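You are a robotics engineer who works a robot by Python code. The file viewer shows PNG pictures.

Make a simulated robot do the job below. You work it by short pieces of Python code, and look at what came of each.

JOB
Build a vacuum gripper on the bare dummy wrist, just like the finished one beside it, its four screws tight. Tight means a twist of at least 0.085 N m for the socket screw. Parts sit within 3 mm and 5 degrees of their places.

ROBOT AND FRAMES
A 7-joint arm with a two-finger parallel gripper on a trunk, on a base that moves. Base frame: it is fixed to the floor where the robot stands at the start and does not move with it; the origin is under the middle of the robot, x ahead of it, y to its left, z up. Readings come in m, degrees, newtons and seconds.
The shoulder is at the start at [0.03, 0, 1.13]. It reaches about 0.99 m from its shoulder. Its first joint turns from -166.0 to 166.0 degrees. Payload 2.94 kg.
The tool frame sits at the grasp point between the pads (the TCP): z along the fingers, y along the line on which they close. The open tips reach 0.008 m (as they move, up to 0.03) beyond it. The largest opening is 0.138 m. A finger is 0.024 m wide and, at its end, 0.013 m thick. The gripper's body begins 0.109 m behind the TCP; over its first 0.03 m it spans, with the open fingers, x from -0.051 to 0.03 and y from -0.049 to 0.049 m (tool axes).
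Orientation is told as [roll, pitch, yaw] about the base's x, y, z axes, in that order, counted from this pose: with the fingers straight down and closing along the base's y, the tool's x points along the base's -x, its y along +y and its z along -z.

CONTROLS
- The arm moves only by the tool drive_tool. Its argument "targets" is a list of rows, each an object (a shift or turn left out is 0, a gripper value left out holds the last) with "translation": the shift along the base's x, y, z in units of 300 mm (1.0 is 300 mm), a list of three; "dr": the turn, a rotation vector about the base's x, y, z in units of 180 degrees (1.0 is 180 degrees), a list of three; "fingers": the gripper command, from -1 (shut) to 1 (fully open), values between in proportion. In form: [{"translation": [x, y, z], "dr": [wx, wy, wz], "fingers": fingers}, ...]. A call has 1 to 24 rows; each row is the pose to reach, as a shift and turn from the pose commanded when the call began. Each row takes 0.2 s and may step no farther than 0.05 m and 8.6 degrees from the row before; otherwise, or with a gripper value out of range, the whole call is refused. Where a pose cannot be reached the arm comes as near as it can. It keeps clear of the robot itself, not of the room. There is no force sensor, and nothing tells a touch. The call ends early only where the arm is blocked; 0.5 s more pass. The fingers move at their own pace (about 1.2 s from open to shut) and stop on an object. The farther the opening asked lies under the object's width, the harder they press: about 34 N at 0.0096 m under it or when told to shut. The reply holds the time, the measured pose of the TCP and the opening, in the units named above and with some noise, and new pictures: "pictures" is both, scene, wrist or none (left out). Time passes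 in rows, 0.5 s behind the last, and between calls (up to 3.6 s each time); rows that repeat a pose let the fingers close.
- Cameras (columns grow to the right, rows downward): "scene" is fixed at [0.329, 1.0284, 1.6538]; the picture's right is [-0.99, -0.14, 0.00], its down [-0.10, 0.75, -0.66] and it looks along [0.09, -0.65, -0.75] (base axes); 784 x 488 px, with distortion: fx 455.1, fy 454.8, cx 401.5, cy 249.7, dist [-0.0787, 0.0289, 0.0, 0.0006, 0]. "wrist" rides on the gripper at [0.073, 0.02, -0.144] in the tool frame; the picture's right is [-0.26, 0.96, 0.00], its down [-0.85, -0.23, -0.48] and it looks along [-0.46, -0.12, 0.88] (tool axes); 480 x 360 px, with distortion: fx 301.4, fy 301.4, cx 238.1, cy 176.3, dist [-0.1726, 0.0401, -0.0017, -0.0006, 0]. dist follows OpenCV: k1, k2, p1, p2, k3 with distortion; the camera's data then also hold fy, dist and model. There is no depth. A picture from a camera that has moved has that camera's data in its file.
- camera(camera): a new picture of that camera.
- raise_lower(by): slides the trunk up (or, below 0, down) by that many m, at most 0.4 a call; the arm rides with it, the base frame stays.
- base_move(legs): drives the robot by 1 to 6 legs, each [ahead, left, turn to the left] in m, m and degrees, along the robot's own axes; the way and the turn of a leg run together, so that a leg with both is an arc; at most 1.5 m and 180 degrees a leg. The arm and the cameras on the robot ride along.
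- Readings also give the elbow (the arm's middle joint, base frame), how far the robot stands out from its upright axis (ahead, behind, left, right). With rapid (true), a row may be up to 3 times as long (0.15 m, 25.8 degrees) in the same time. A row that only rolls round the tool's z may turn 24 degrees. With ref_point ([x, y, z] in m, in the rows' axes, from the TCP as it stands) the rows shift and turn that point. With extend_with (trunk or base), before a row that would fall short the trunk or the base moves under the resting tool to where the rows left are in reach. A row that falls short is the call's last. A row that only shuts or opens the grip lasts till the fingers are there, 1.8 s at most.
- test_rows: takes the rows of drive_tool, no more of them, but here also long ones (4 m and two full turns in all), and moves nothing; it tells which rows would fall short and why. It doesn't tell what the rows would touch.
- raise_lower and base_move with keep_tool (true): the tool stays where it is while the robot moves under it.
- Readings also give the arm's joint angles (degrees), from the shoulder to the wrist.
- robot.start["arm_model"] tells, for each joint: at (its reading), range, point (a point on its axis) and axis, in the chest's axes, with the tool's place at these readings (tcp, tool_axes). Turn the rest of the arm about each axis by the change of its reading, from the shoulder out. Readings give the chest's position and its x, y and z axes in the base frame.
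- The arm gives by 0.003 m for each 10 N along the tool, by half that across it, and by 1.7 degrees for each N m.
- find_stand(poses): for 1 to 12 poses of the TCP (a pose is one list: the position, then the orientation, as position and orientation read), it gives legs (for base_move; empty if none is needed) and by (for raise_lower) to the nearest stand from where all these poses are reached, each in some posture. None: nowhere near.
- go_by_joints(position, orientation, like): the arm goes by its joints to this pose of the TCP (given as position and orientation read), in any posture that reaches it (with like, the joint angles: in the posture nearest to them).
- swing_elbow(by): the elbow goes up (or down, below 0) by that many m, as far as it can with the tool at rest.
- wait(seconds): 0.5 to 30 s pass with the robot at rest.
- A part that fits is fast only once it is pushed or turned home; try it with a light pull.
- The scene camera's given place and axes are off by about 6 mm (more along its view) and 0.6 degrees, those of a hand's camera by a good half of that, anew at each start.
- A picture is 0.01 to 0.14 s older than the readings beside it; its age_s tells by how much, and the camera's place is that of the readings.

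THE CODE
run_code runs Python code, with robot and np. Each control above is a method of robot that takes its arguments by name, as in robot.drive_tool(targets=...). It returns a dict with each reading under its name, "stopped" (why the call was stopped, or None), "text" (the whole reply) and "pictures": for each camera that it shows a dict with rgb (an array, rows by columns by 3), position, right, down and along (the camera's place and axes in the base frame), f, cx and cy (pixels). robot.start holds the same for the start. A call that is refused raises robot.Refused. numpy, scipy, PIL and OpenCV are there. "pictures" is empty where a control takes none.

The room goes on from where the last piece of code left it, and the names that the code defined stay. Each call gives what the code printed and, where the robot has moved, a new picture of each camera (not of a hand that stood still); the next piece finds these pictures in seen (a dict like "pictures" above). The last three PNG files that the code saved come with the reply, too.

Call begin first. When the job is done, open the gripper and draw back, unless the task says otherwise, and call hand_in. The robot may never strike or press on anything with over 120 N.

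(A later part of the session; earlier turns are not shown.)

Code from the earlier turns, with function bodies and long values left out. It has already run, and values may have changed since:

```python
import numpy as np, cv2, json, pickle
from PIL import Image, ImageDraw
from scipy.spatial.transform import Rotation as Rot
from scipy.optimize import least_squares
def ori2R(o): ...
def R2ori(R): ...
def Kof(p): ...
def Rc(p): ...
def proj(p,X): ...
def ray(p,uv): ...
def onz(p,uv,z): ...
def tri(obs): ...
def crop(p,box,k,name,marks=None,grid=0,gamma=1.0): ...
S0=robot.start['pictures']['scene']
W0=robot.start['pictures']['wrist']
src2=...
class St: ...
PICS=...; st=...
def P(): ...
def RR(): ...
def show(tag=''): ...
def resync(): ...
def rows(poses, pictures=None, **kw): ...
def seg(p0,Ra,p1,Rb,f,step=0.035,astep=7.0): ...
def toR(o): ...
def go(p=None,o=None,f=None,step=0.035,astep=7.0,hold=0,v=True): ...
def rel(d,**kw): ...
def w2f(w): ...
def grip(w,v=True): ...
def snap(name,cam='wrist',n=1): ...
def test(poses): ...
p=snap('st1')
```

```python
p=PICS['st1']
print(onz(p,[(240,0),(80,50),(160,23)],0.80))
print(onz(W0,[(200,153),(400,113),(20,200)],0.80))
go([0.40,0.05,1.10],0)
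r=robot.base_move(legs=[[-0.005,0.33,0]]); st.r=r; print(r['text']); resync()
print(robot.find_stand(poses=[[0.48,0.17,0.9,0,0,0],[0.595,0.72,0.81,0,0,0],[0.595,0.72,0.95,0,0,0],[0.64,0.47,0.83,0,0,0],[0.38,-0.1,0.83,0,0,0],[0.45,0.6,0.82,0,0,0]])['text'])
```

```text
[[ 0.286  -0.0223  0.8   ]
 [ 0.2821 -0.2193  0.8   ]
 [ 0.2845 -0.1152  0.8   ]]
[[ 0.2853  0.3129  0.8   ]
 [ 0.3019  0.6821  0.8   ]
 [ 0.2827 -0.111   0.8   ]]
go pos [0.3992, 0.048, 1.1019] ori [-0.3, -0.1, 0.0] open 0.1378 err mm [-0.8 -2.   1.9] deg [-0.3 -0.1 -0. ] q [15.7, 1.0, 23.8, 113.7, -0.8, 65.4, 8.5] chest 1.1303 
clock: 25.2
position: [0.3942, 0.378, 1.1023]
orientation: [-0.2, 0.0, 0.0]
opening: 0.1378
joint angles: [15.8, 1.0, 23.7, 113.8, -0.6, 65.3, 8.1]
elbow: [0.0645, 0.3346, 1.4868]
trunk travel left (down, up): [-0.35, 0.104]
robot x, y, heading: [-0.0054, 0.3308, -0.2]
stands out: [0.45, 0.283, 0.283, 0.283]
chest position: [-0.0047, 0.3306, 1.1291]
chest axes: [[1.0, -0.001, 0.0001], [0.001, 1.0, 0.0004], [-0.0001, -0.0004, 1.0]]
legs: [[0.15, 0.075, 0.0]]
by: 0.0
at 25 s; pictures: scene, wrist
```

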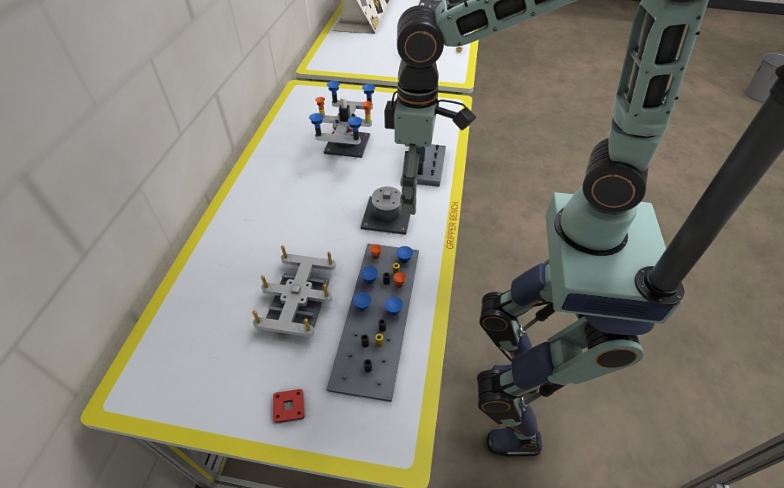

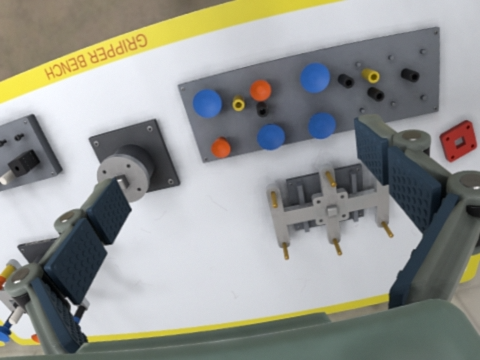

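```python
for p,o in [([0.48,0.17,0.9],0),([0.595,0.72,0.81],0),([0.595,0.72,0.90],0),([0.595,0.72,0.97],0),([0.64,0.47,0.83],0),([0.38,-0.1,0.83],0),([0.43,-0.09,1.05],0),([0.45,0.6,0.82],0),([0.42,0.33,0.82],0),([0.42,0.33,0.82],90),([0.48,0.17,0.9],90),([0.48,0.17,0.9],-90)]:
    print(p,o); test([(p,o)])
```

```text
[0.48, 0.17, 0.9] 0
every row is in reach
[0.595, 0.72, 0.81] 0
every row is in reach
[0.595, 0.72, 0.9] 0
every row is in reach
[0.595, 0.72, 0.97] 0
every row is in reach
[0.64, 0.47, 0.83] 0
every row is in reach
[0.38, -0.1, 0.83] 0
every row is in reach
[0.43, -0.09, 1.05] 0
every row is in reach
[0.45, 0.6, 0.82] 0
every row is in reach
[0.42, 0.33, 0.82] 0
every row is in reach
[0.42, 0.33, 0.82] 90
every row is in reach
[0.48, 0.17, 0.9] 90
every row is in reach
[0.48, 0.17, 0.9] -90
every row is in reach
at 25 s; pictures: scene, wrist
```

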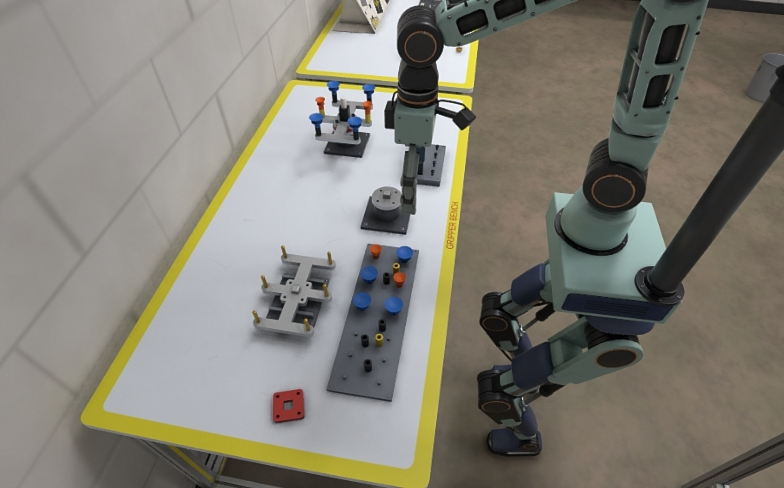

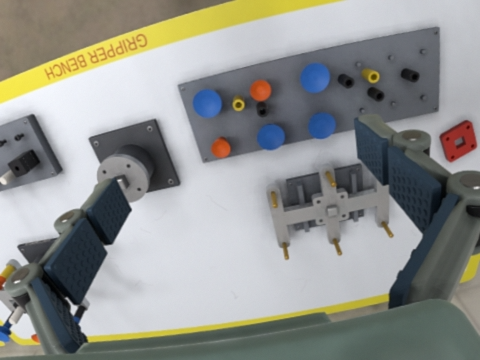

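```python
go([0.484,0.174,1.0],0)
go([0.484,0.174,0.915],0,hold=2)
p=snap('c0'); crop(p,(130,40,370,260),5,'a.png',grid=20)
i=1
for yaw in [-50,-100,-150]:
    go([0.484,0.174,0.915],yaw,astep=20,hold=2); snap('c%d'%i); i+=1
go([0.484,0.174,0.915],-75,astep=20,v=False); go([0.484,0.174,0.915],0,astep=20,v=False)
for yaw in [45,90,130]:
    go([0.484,0.174,0.915],yaw,astep=20,hold=2); snap('c%d'%i); i+=1
go([0.484,0.174,0.915],0,astep=20,hold=2); snap('c7')
crop(PICS['c3'],(130,40,370,260),5,'b.png',grid=20)
```

```text
go pos [0.4839, 0.1755, 0.9996] ori [0.1, 0.0, -0.1] open 0.1378 err mm [-0.1  1.5 -0.4] deg [ 0.1 -0.  -0.1] q [28.5, 24.6, 12.3, 100.8, -6.1, 55.3, -13.8] chest 1.1298 
go pos [0.484, 0.1762, 0.9139] ori [-0.1, 0.0, -0.1] open 0.1378 err mm [ 0.   2.2 -1.1] deg [-0.1  0.  -0.1] q [26.9, 32.3, 10.5, 104.7, -8.2, 43.7, -12.0] chest 1.1298 
go pos [0.4842, 0.1759, 0.9144] ori [0.0, 0.0, -50.2] open 0.1378 err mm [ 0.2  1.9 -0.6] deg [-0.  -0.  -0.2] q [18.4, 31.8, -0.3, 104.7, 0.3, 43.5, 31.2] chest 1.1297 
go pos [0.484, 0.1761, 0.9142] ori [0.0, 0.1, -100.1] open 0.1378 err mm [ 0.   2.1 -0.8] deg [ 0.1 -0.  -0.1] q [8.8, 32.4, -12.7, 104.7, 10.0, 44.0, 73.3] chest 1.1297 
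go pos [0.4842, 0.1757, 0.914] ori [0.0, 0.2, -150.2] open 0.1378 err mm [ 0.2  1.7 -1. ] deg [ 0.1 -0.2 -0.2] q [-0.6, 34.2, -25.0, 104.8, 19.8, 45.2, 115.5] chest 1.1297 
go pos [0.4842, 0.1743, 0.9139] ori [0.0, -0.1, 44.9] open 0.1378 err mm [ 0.2  0.3 -1.1] deg [ 0.1 -0.1 -0.1] q [35.3, 33.5, 21.3, 104.8, -16.7, 44.6, -50.3] chest 1.1297 
go pos [0.4842, 0.1744, 0.9135] ori [0.0, 0.0, 90.1] open 0.1378 err mm [ 0.2  0.4 -1.5] deg [-0.  -0.   0.1] q [44.4, 36.2, 33.4, 104.8, -26.5, 46.8, -87.7] chest 1.1292 
go pos [0.484, 0.1744, 0.9138] ori [0.2, 0.2, 130.1] open 0.1378 err mm [ 0.   0.4 -1.2] deg [-0.3  0.   0.1] q [50.6, 39.1, 42.1, 104.9, -34.0, 49.4, -121.9] chest 1.1292 
go pos [0.4836, 0.1744, 0.9138] ori [0.1, 0.0, -0.4] open 0.1378 err mm [-0.4  0.4 -1.2] deg [ 0.1 -0.  -0.4] q [26.8, 32.2, 10.3, 104.9, -8.0, 43.5, -11.9] chest 1.1292
at 40 s; pictures: scene, wrist, a.png, b.png
```

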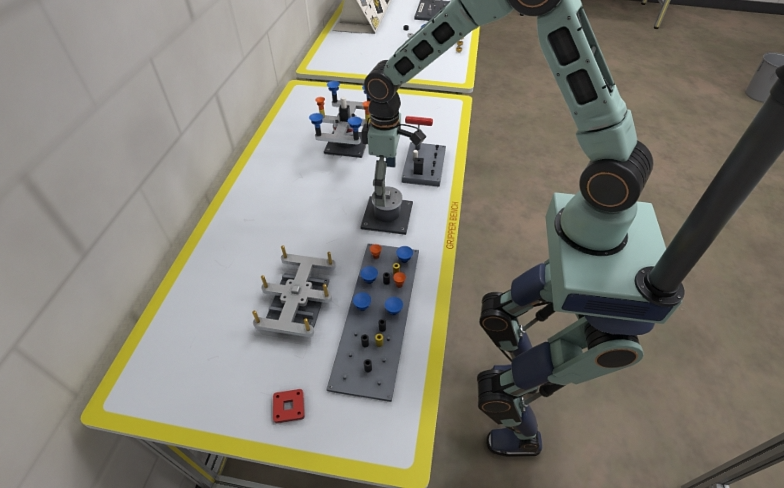

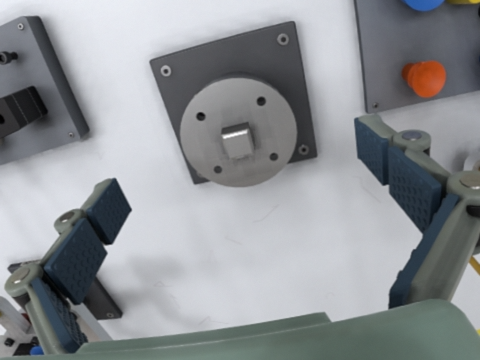

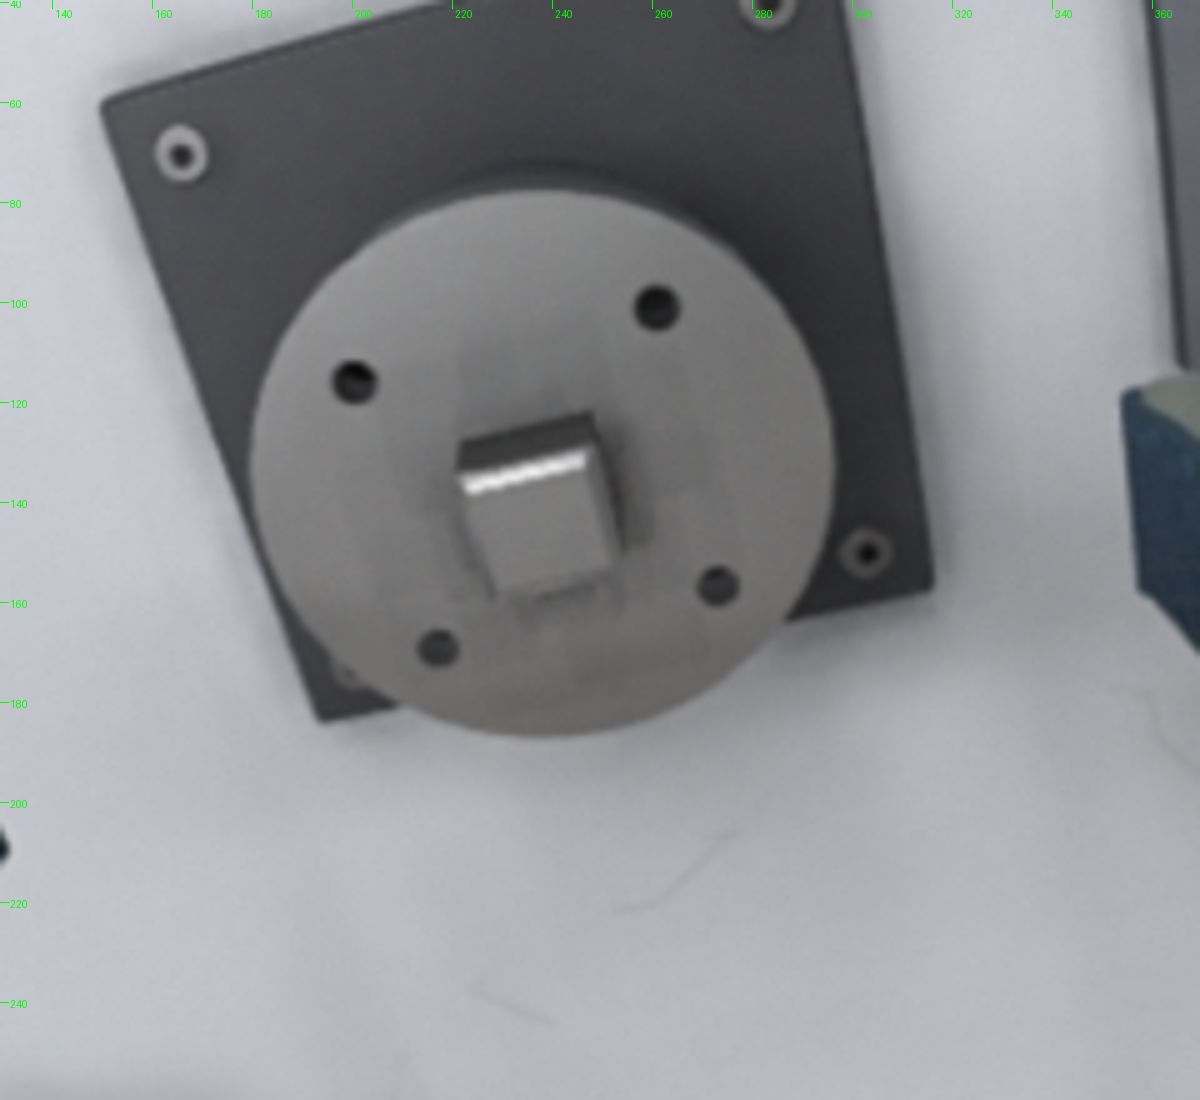

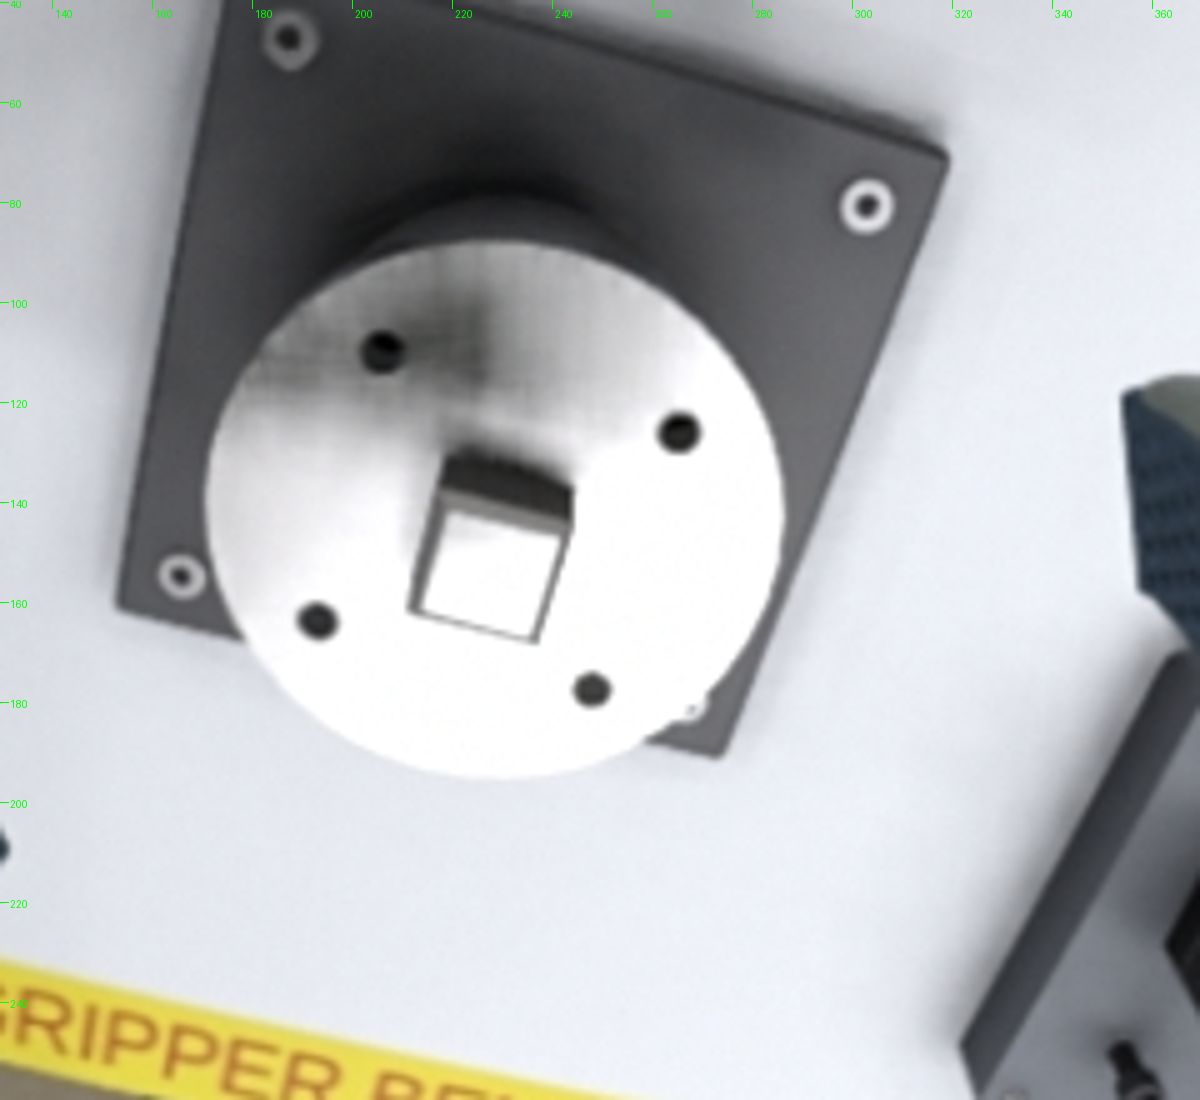

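```python
V=[([0.484,0.174,0.885],[0,0,0]),([0.45,0.174,0.90],[0,0,0]),([0.50,0.20,0.93],[0,0,0]),([0.45,0.15,0.98],[0,0,0]),([0.46,0.174,0.93],[0,-20,0]),([0.49,0.174,0.92],[0,22,0]),([0.47,0.19,0.93],[18,0,0]),([0.47,0.16,0.93],[-18,0,0]),([0.48,0.21,0.97],[0,0,-80]),([0.484,0.174,0.89],[0,0,-90]),([0.484,0.174,0.89],[0,0,0])]
for i,(p,o) in enumerate(V):
    go(p,o,hold=2); snap('c%d'%(8+i))
ims=[PICS['c%d'%i]['rgb'] for i in range(19)]+[np.zeros_like(PICS['c0']['rgb'])]
Image.fromarray(np.vstack([np.hstack(ims[i*5:i*5+5]) for i in range(4)])).resize((1800,1080)).save('a.png')
```

```text
go pos [0.4834, 0.1749, 0.8845] ori [-0.1, -0.1, -0.1] open 0.1378 err mm [-0.6  0.9 -0.5] deg [-0.1 -0.1 -0.1] q [26.2, 35.4, 9.7, 105.3, -8.8, 39.9, -11.6] chest 1.1293 
go pos [0.4485, 0.1754, 0.8995] ori [0.0, -0.2, -0.1] open 0.1378 err mm [-1.5  1.4 -0.5] deg [-0.  -0.2 -0.1] q [28.4, 30.1, 10.1, 112.1, -8.0, 38.4, -13.4] chest 1.1292 
go pos [0.4984, 0.2006, 0.93] ori [-0.1, 0.0, -0.1] open 0.1378 err mm [-1.6  0.6  0. ] deg [-0.1  0.  -0.1] q [25.0, 31.8, 12.5, 102.7, -9.1, 46.4, -8.0] chest 1.1296 
go pos [0.4499, 0.1502, 0.9815] ori [0.0, -0.1, -0.1] open 0.1378 err mm [-0.1  0.2  1.5] deg [-0.  -0.1 -0.1] q [33.2, 23.1, 12.6, 107.0, -6.3, 50.5, -17.6] chest 1.1296 
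go pos [0.4587, 0.1742, 0.9297] ori [0.1, -20.2, -0.1] open 0.1378 err mm [-1.3  0.2 -0.3] deg [ 0.1 -0.2 -0.1] q [42.8, 20.8, 20.4, 126.6, 4.7, 15.6, -29.1] chest 1.1296 
go pos [0.4899, 0.1749, 0.9198] ori [0.1, 21.9, -0.2] open 0.1378 err mm [-0.1  0.9 -0.2] deg [ 0.1 -0.1 -0.2] q [19.0, 46.8, 5.7, 79.6, -9.5, 75.3, -9.9] chest 1.1296 
go pos [0.4693, 0.1922, 0.9287] ori [18.0, -0.1, -0.3] open 0.1378 err mm [-0.7  2.2 -1.3] deg [-0.  -0.1 -0.3] q [39.1, 34.2, 16.2, 101.9, 9.2, 52.8, -30.8] chest 1.1296 
go pos [0.4699, 0.1599, 0.9296] ori [-17.9, 0.1, -0.2] open 0.1378 err mm [-0.1 -0.1 -0.4] deg [ 0.1  0.1 -0.2] q [7.5, 28.1, -4.3, 111.3, -24.8, 39.9, 7.9] chest 1.1296 
go pos [0.4788, 0.2121, 0.969] ori [-0.1, -0.1, -80.1] open 0.1378 err mm [-1.2  2.1 -1. ] deg [-0.1  0.1 -0.1] q [4.9, 25.2, -11.9, 105.7, 6.4, 49.8, 60.2] chest 1.1296 
go pos [0.4846, 0.1752, 0.8906] ori [0.0, 0.1, -90.2] open 0.1378 err mm [0.6 1.2 0.6] deg [ 0.1 -0.  -0.2] q [10.3, 35.2, -10.8, 105.0, 9.6, 40.8, 63.6] chest 1.1293 
go pos [0.4843, 0.1758, 0.8912] ori [0.1, 0.0, 0.1] open 0.1378 err mm [0.3 1.8 1.2] deg [0.1 0.  0.1] q [27.0, 35.1, 10.6, 105.0, -9.1, 40.8, -11.7] chest 1.1293
at 57 s; pictures: scene, wrist, a.png
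```

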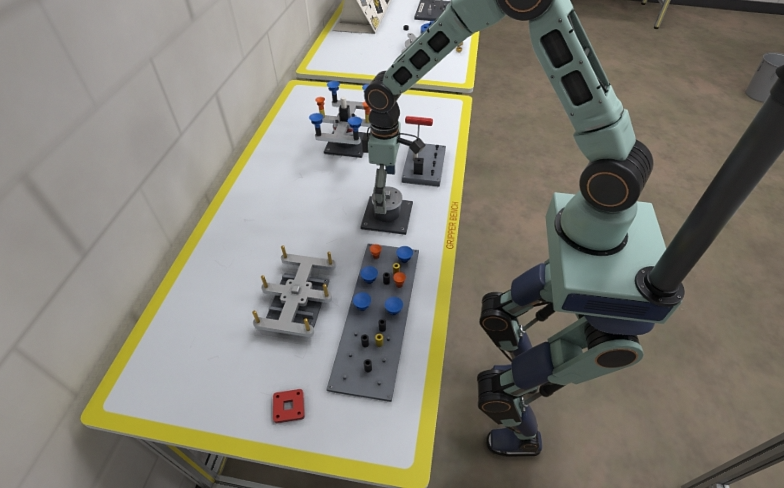

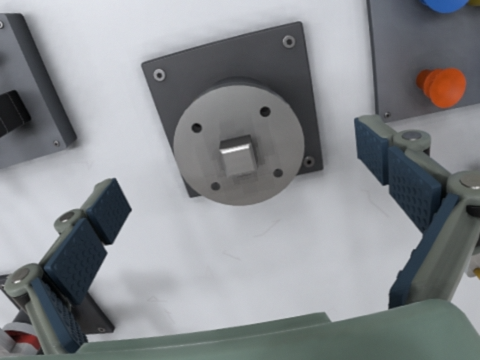

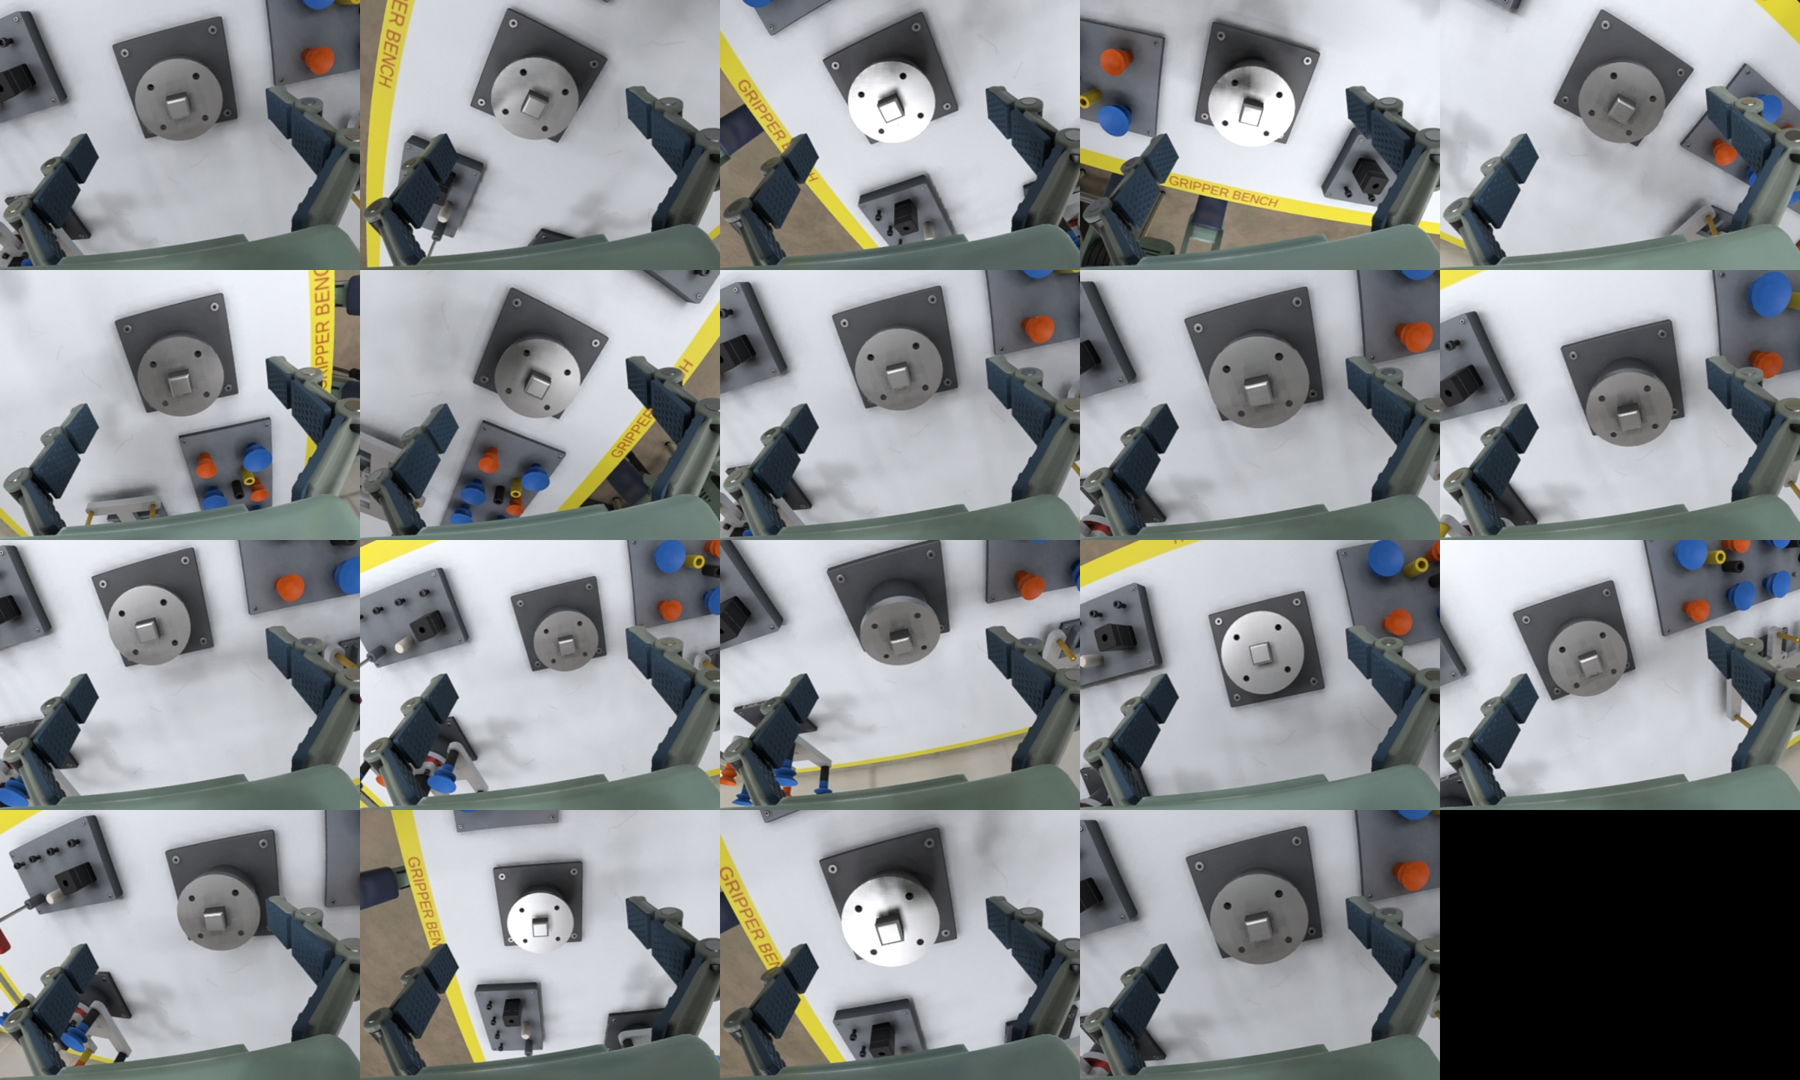

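```python
src3 = r'''
from scipy.ndimage import map_coordinates, gaussian_filter
def gray(p): return p['rgb'].astype(float).mean(2)
def samp(g,uv): 
    uv=np.asarray(uv); return map_coordinates(g,[uv[...,1],uv[...,0]],order=1,mode='nearest')
def circ(X,r,n=32,a0=0,a1=2*np.pi):
    a=np.linspace(a0,a1,n,endpoint=False); return np.array(X)+r*np.c_[np.cos(a),np.sin(a),0*a]
def dark_blob(p,uv,rad,search=8,g=None):
    g=gray(p) if g is None else g
    dog=gaussian_filter(g,rad*1.3)-gaussian_filter(g,rad*0.6)
    u,v=int(round(uv[0])),int(round(uv[1]))
    if not(search+6<u<g.shape[1]-search-6 and search+6<v<g.shape[0]-search-6): return None
    w=dog[v-search:v+search+1,u-search:u+search+1]; j,i=np.unravel_index(w.argmax(),w.shape)
    return np.array([u-search+i,v-search+j],float)
def circ_center(p,X,r,uv0,sign=1,g=None,win=2.0,n=32):
    # refine image position of circle centre (shape from projection); sign=+1: brighter outside
    g=gray(p) if g is None else g
    c=proj(p,X)[0]; E=proj(p,circ(X,r,n))-c
    T=np.roll(E,-1,0)-np.roll(E,1,0); N=np.c_[T[:,1],-T[:,0]]; N/=np.linalg.norm(N,axis=1,keepdims=True)
    N*=np.sign((N*E).sum(1))[:,None]
    uv=np.array(uv0,float); dr=0
    for it in range(4):
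        t=np.linspace(-win,win,41)
        Q=uv+E[:,None,:]+N[:,None,:]*(t[None,:,None]+dr)
        I=samp(g,Q); G=np.clip(sign*np.gradient(I,axis=1),0,None)**2
        d=(G*t).sum(1)/(G.sum(1)+1e-9)
        A=np.c_[N,np.ones(n)]; w=np.ones(n)
        for k in range(3):
            s=np.linalg.lstsq(A*w[:,None],d*w,rcond=None)[0]; res=d-A@s; w=1/np.sqrt(1+(res/0.2)**2)
        uv+=s[:2]; dr+=s[2]
    return uv,dr,np.std(res)
CAL=np.zeros(6)
def fix(p,cal=None):
    cal=CAL if cal is None else cal
    if p.get('cam','wrist')!='wrist': return p
    q=dict(p); R=Rc(p); U,_,Vt=np.linalg.svd(R); R=U@Vt
    q['position']=p['position']+cal[:3]@R
    R2=Rot.from_rotvec(cal[3:]).as_matrix()@R
    q['right'],q['down'],q['along']=R2
    return q
'''
open('h3.py','w').write(src3); exec(src3)
c0,c3=PICS['c0'],PICS['c3']
H0=onz(c0,[(200,115.5),(260.5,100.5),(272.5,156),(216.7,168.7)],0.866); print(H0)
print(onz(c3,[(205.5,109.5),(265,125.5),(247.5,177),(192.7,163.3)],0.866))
```

```text
[[0.4595 0.1546 0.866 ]
 [0.4603 0.1955 0.866 ]
 [0.5009 0.1944 0.866 ]
 [0.5001 0.1536 0.866 ]]
[[0.4982 0.1999 0.866 ]
 [0.4974 0.1591 0.866 ]
 [0.4567 0.1601 0.866 ]
 [0.4576 0.2008 0.866 ]]
at 57 s; pictures: none, as the robot has not moved
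```

```python
names=['c%d'%i for i in range(19)]
H=(H0+np.array([[0.4567,0.1601,.866],[0.4576,0.2008,.866],[0.4982,0.1999,.866],[0.4974,0.1591,.866]]))/2
# initial from two views
obs=[('c0',j,np.array(u)) for j,u in enumerate([(200,115.5),(260.5,100.5),(272.5,156),(216.7,168.7)])]+[('c3',j,np.array(u)) for j,u in zip([2,3,0,1],[(205.5,109.5),(265,125.5),(247.5,177),(192.7,163.3)])]
def ba(obs,X0,cal0,prior=1.0):
    def f(x):
        cal=x[:6]; X=x[6:].reshape(-1,3); F={n:fix(PICS[n],cal) for n in set(o[0] for o in obs)}
        return np.concatenate([proj(F[n],X[j])[0]-uv for n,j,uv in obs]+[prior*cal[:3]/0.003*0.3,prior*cal[3:]/0.006*0.3])
    s=least_squares(f,np.r_[cal0,X0.ravel()],x_scale=0.001,loss='soft_l1',f_scale=0.5)
    return s.x[:6],s.x[6:].reshape(-1,3),s
cal,H,s=ba(obs,H,np.zeros(6)); print(cal,H)
for it in range(2):
    obs=[]
    for n in names:
        p=fix(PICS[n],cal); g=gray(p)
        for j in range(4):
            uv=dark_blob(p,proj(p,H[j])[0],4,8,g)
            if uv is None: continue
            uv,dr,sd=circ_center(p,H[j],0.003,uv,1,g)
            if sd<0.35: obs.append((n,j,uv))
    cal,H,s=ba(obs,H,cal)
    print(len(obs),cal[:3]*1000,np.degrees(cal[3:]),H,np.std(s.fun[:-6]),dr)
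res=s.fun[:-6].reshape(-1,2)
for n in names: print(n,np.round(np.mean([r for r,o in zip(res,obs) if o[0]==n],0),2),np.round(np.std([r for r,o in zip(res,obs) if o[0]==n],0),2))
print([np.linalg.norm(H[i]-H[(i+1)%4]) for i in range(4)],H.mean(0))
```

```text
[ 0.0023  0.0001  0.      0.0002 -0.0019 -0.0003] [[0.4593 0.1581 0.8699]
 [0.4601 0.198  0.8698]
 [0.4999 0.1971 0.8699]
 [0.4991 0.1571 0.8699]]
76 [ 3.4663 -1.7186  3.0253] [0.0704 0.3324 0.4293] [[0.4597 0.1592 0.8693]
 [0.4604 0.1985 0.8693]
 [0.4996 0.1979 0.8693]
 [0.499  0.1586 0.8692]] 0.760405399796893 -0.13781137096290255
76 [ 3.4681 -1.7206  3.0252] [0.0708 0.3326 0.4297] [[0.4597 0.1592 0.8693]
 [0.4604 0.1985 0.8693]
 [0.4996 0.1979 0.8693]
 [0.499  0.1586 0.8692]] 0.7603325612431941 -0.1906834145266902
c0 [1.92 0.52] [0.12 0.09]
c1 [-0.54  0.07] [0.18 0.06]
c2 [0.82 0.31] [0.03 0.11]
c3 [-1.12  0.42] [0.15 0.03]
c4 [0.67 0.84] [0.16 0.13]
c5 [-0.71 -0.15] [0.21 0.1 ]
c6 [ 0.04 -1.41] [0.05 0.21]
c7 [1.21 0.32] [0.05 0.04]
c8 [-0.53 -0.05] [0.09 0.1 ]
c9 [ 0.08 -0.54] [0.05 0.05]
c10 [-0.24 -0.17] [0.08 0.08]
c11 [-0.09  0.01] [0.06 0.12]
c12 [-1.15 -0.74] [0.19 0.04]
c13 [ 0.14 -1.16] [0.03 0.11]
c14 [0.32 0.57] [0.09 0.05]
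c15 [0.2 1.8] [0.08 0.14]
c16 [-0.19 -0.17] [0.22 0.07]
c17 [0.24 0.22] [0.22 0.36]
c18 [-0.23 -1.34] [0.15 0.06]
[np.float64(0.03936537169379647), np.float64(0.03926146576746845), np.float64(0.03934677561876089), np.float64(0.039291972635937734)] [0.4797 0.1786 0.8693]
at 57 s; pictures: none, as the robot has not moved
```

```python
CAL=cal.copy(); HW=H.copy()
def holes_off(p,H,r=0.003):
    p=fix(p); g=gray(p); D=[]
    for j in range(len(H)):
        uv=dark_blob(p,proj(p,H[j])[0],4,7,g)
        if uv is None: continue
        uv,dr,sd=circ_center(p,H[j],r,uv,1,g)
        if sd<0.35: D.append(H[j]-onz(p,uv,H[j][2])[0])
    return np.mean(D,0)*1000  # true hand = reading + this
base=np.array([0.480,0.178,0.90])
for d in [(0.01,0,0),(-0.01,0,0),(0,0.01,0),(0,-0.01,0),(0,0,0.01),(0,0,-0.01),(0,0,0.03)]:
    go(base+d,0,v=False); go(base,0,v=False); p=snap('t'); a=holes_off(p,HW); e=(P()-base)*1000
    st.r=robot.wait(seconds=1); p=snap('t'); b=holes_off(p,HW)
    print(d,'read-cmd',e.round(1),((P()-base)*1000).round(1),'true-read',a.round(2),b.round(2),'true-cmd',(b+(P()-base)*1000).round(2),st.r['orientation'],st.r['chest position'])
```

```text
(0.01, 0, 0) read-cmd [ 0.7  1.9 -0.2] [ 0.5  1.9 -0.3] true-read [ 0.94 -0.55  0.  ] [ 0.82 -0.61  0.  ] true-cmd [ 1.32  1.29 -0.3 ] [0.2, 0.0, 0.0] [-0.0055, 0.3309, 1.1293]
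(-0.01, 0, 0) read-cmd [-0.5  2.8  0.3] [-0.9  2.6  0.4] true-read [ 0.34 -1.01  0.  ] [ 0.61 -0.79  0.  ] true-cmd [-0.29  1.81  0.4 ] [0.1, 0.1, 0.0] [-0.0055, 0.3309, 1.1293]
(0, 0.01, 0) read-cmd [-1.2  2.4  0. ] [-1.2  2.3 -0.1] true-read [ 0.32 -0.86  0.  ] [ 0.61 -0.83  0.  ] true-cmd [-0.59  1.47 -0.1 ] [0.2, 0.1, 0.0] [-0.0055, 0.3309, 1.1293]
(0, -0.01, 0) read-cmd [-0.7 -0.5 -0.4] [-0.9 -0.9 -0.7] true-read [ 0.51 -0.75  0.  ] [0.17 0.29 0.  ] true-cmd [-0.73 -0.61 -0.7 ] [0.2, 0.1, 0.0] [-0.0055, 0.3309, 1.1293]
(0, 0, 0.01) read-cmd [-0.8  0.7 -0.7] [-1.   0.7 -0.6] true-read [0.31 0.21 0.  ] [0.21 0.25 0.  ] true-cmd [-0.79  0.95 -0.6 ] [0.2, 0.1, 0.0] [-0.0055, 0.3309, 1.1293]
(0, 0, -0.01) read-cmd [-0.4  2.4  0. ] [-0.4  2.3 -0.4] true-read [ 0.98 -0.15  0.  ] [ 1.09 -0.15  0.  ] true-cmd [ 0.69  2.15 -0.4 ] [0.2, 0.1, 0.0] [-0.0055, 0.3309, 1.1293]
(0, 0, 0.03) read-cmd [0.3 1.5 0.5] [0.1 1.5 0.7] true-read [ 0.39 -0.    0.  ] [ 0.5 -0.1  0. ] true-cmd [0.6 1.4 0.7] [0.2, 0.1, 0.0] [-0.0055, 0.3309, 1.1293]
at 72 s; pictures: scene, wrist
```

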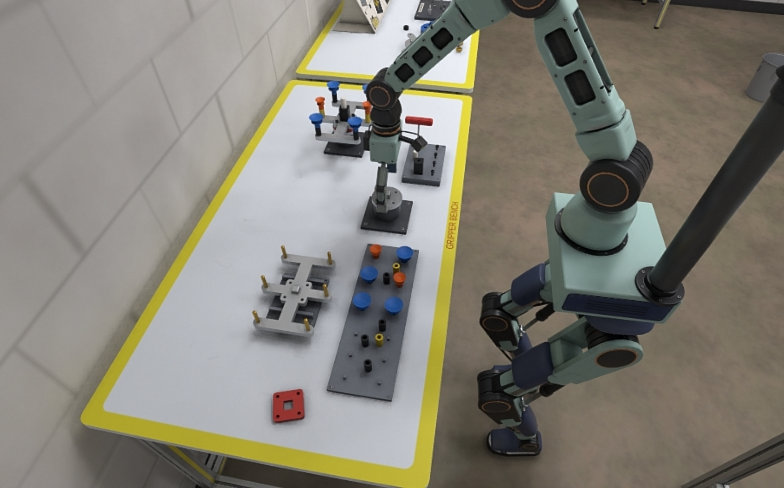

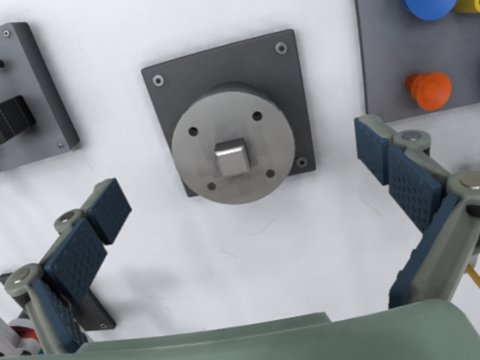

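```python
go([0.48,0.178,0.96],0,v=False)
go([0.62,0.17,0.95],0)
ims=[]
for w in [0.10,0.06,0.04,0.025,0.012,0.0]:
    grip(w); st.r=robot.wait(seconds=0.5); p=snap('f%d'%int(w*1000)); snap('fs%d'%int(w*1000),'scene'); ims.append(p['rgb']); print(w,st.r['opening'])
Image.fromarray(np.vstack([np.hstack(ims[:3]),np.hstack(ims[3:])])).save('a.png')
crop(PICS['f25'],(160,110,330,280),6,'b.png',grid=10,gamma=0.7)
crop(PICS['f0'],(160,110,330,280),6,'c.png',grid=10,gamma=0.7)
```

```text
go pos [0.6195, 0.1714, 0.9498] ori [0.1, 0.1, 0.0] open 0.1378 err mm [-0.5  1.4 -0.2] deg [ 0.1  0.1 -0. ] q [21.4, 48.0, 11.5, 69.0, -9.3, 64.2, -9.6] chest 1.1293 
grip pos [0.6192, 0.1714, 0.9494] ori [0.1, 0.1, 0.0] open 0.1001 err mm [-0.8  1.4 -0.6] deg [ 0.1  0.1 -0. ] q [21.5, 47.9, 11.5, 69.2, -9.3, 64.0, -9.6] chest 1.1293 
0.1 0.1001
grip pos [0.6193, 0.1714, 0.9494] ori [0.1, 0.1, 0.0] open 0.0602 err mm [-0.7  1.4 -0.6] deg [ 0.1  0.1 -0. ] q [21.5, 47.9, 11.5, 69.2, -9.3, 64.0, -9.6] chest 1.1293 
0.06 0.0602
grip pos [0.6192, 0.1714, 0.9494] ori [0.1, 0.1, 0.0] open 0.0399 err mm [-0.8  1.4 -0.6] deg [ 0.1  0.1 -0. ] q [21.5, 47.9, 11.5, 69.2, -9.3, 64.0, -9.6] chest 1.1293 
0.04 0.0399
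grip pos [0.6193, 0.1714, 0.9494] ori [0.1, 0.1, 0.0] open 0.0251 err mm [-0.7  1.4 -0.6] deg [ 0.1  0.1 -0. ] q [21.5, 47.9, 11.5, 69.2, -9.3, 64.0, -9.6] chest 1.1293 
0.025 0.0251
grip pos [0.6193, 0.1713, 0.9494] ori [0.1, 0.1, 0.0] open 0.0121 err mm [-0.7  1.3 -0.6] deg [ 0.1  0.1 -0. ] q [21.5, 47.9, 11.5, 69.2, -9.3, 64.0, -9.6] chest 1.1293 
0.012 0.0121
grip pos [0.6193, 0.1713, 0.9494] ori [0.1, 0.1, 0.0] open 0.0 err mm [-0.7  1.3 -0.6] deg [ 0.1  0.1 -0. ] q [21.5, 47.9, 11.5, 69.2, -9.3, 64.0, -9.6] chest 1.1293 
0.0 0.0
at 83 s; pictures: scene, wrist, a.png, b.png, c.png
```

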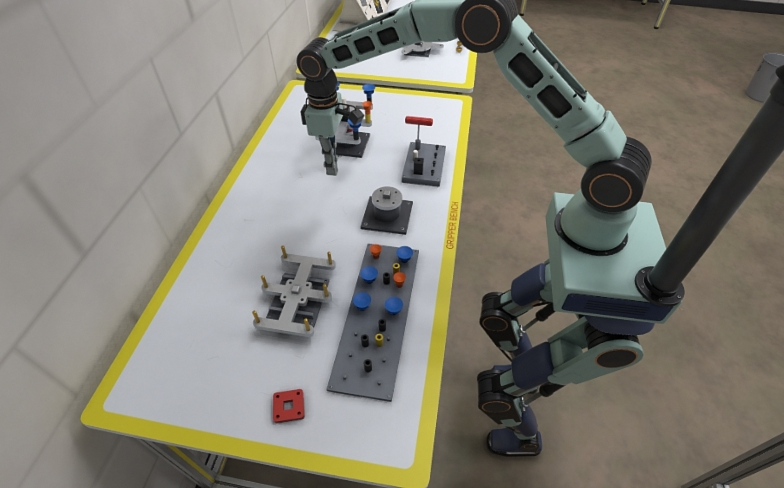

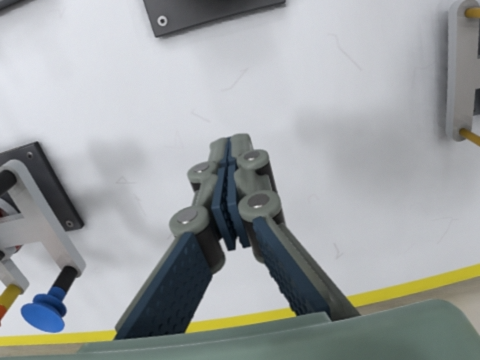

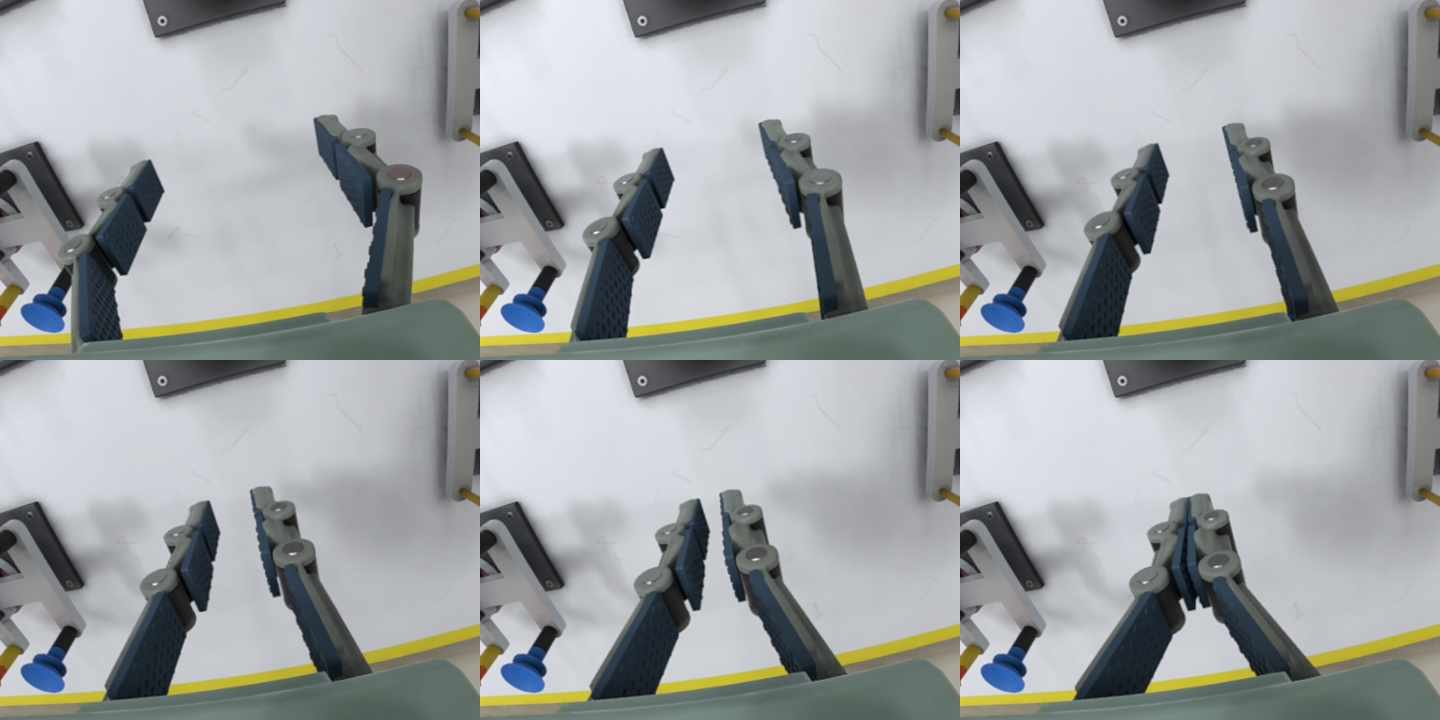

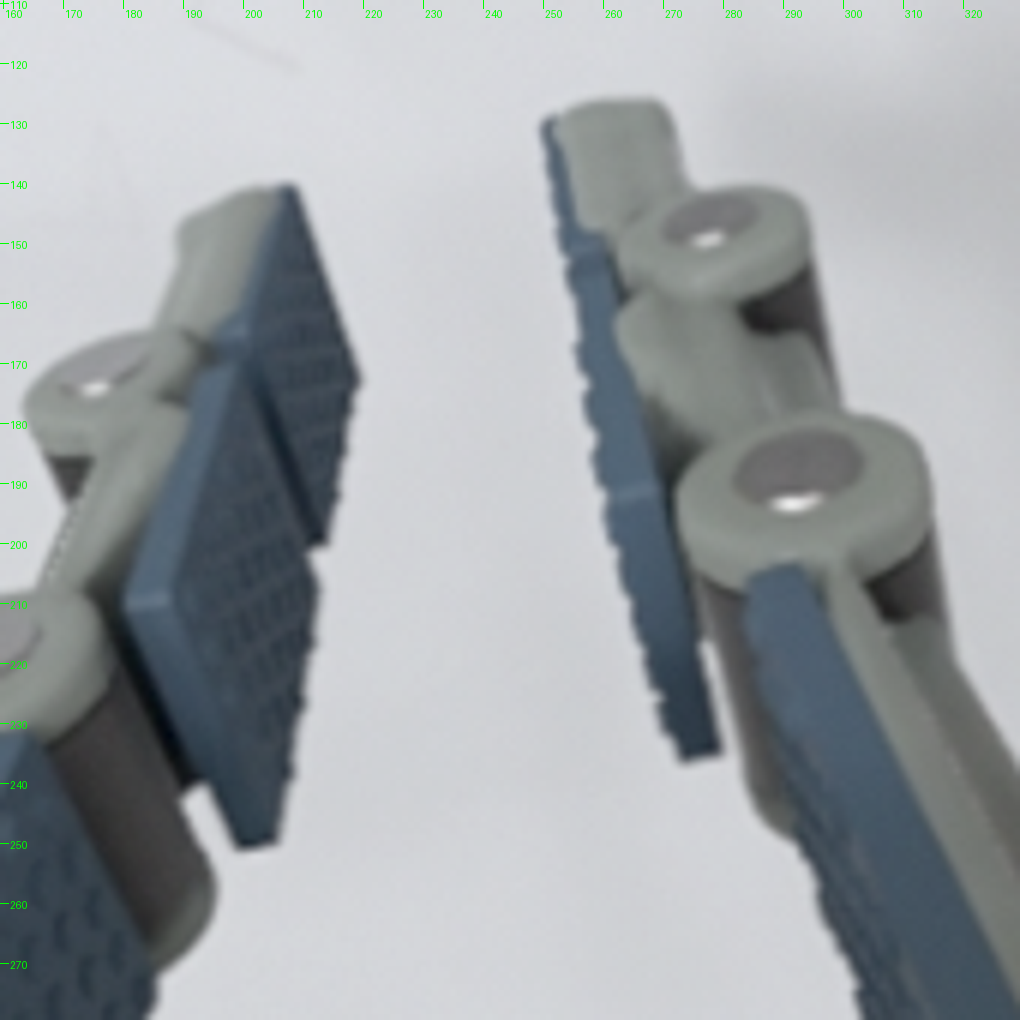

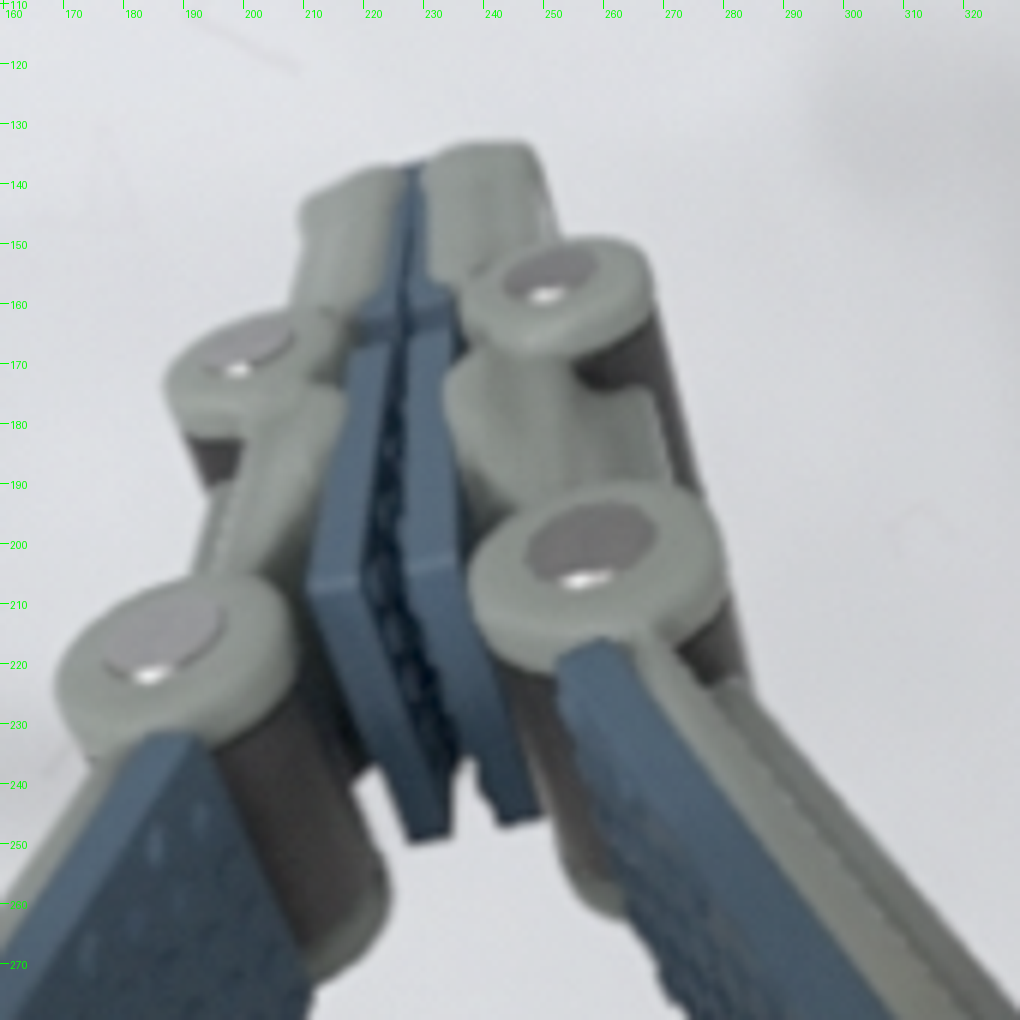

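```python
def toolcam(p):
    # camera expressed in the tool frame (nominal from picture + calibration)
    q=fix(p); R=p['R']; o=dict(q)
    o['position']=(q['position']-p['tcp'])@R
    for k in ['right','down','along']: o[k]=q[k]@R
    return o
TC=[toolcam(PICS['c%d'%i]) for i in range(19)]
print(np.mean([t['position'] for t in TC],0),np.std([t['position'] for t in TC],0),np.mean([Rc(t) for t in TC],0))
def tile(ims,nc,name):
    w=max(i.size[0] for i in ims);h=max(i.size[1] for i in ims); nr=-(-len(ims)//nc)
    O=Image.new('RGB',(w*nc,h*nr))
    for k,i in enumerate(ims): O.paste(i,((k%nc)*w,(k//nc)*h))
    O.save(name)
L=[]
for n,cl,cr in [('c7',(120,195),(360,135)),('f100',(155,178),(320,130)),('f60',(188,165),(285,133)),('f40',(200,160),(268,137))]:
    for c in (cl,cr): L.append(crop(PICS[n],(c[0]-22,c[1]-25,c[0]+22,c[1]+35),8,None,grid=10,gamma=0.7))
tile(L,4,'a.png')
```

```text
[ 0.0714  0.0232 -0.1407] [0.0011 0.0012 0.0009] [[-0.258   0.9661  0.0092]
 [-0.8504 -0.2225 -0.4767]
 [-0.4585 -0.1308  0.879 ]]
at 83 s; pictures: a.png
```

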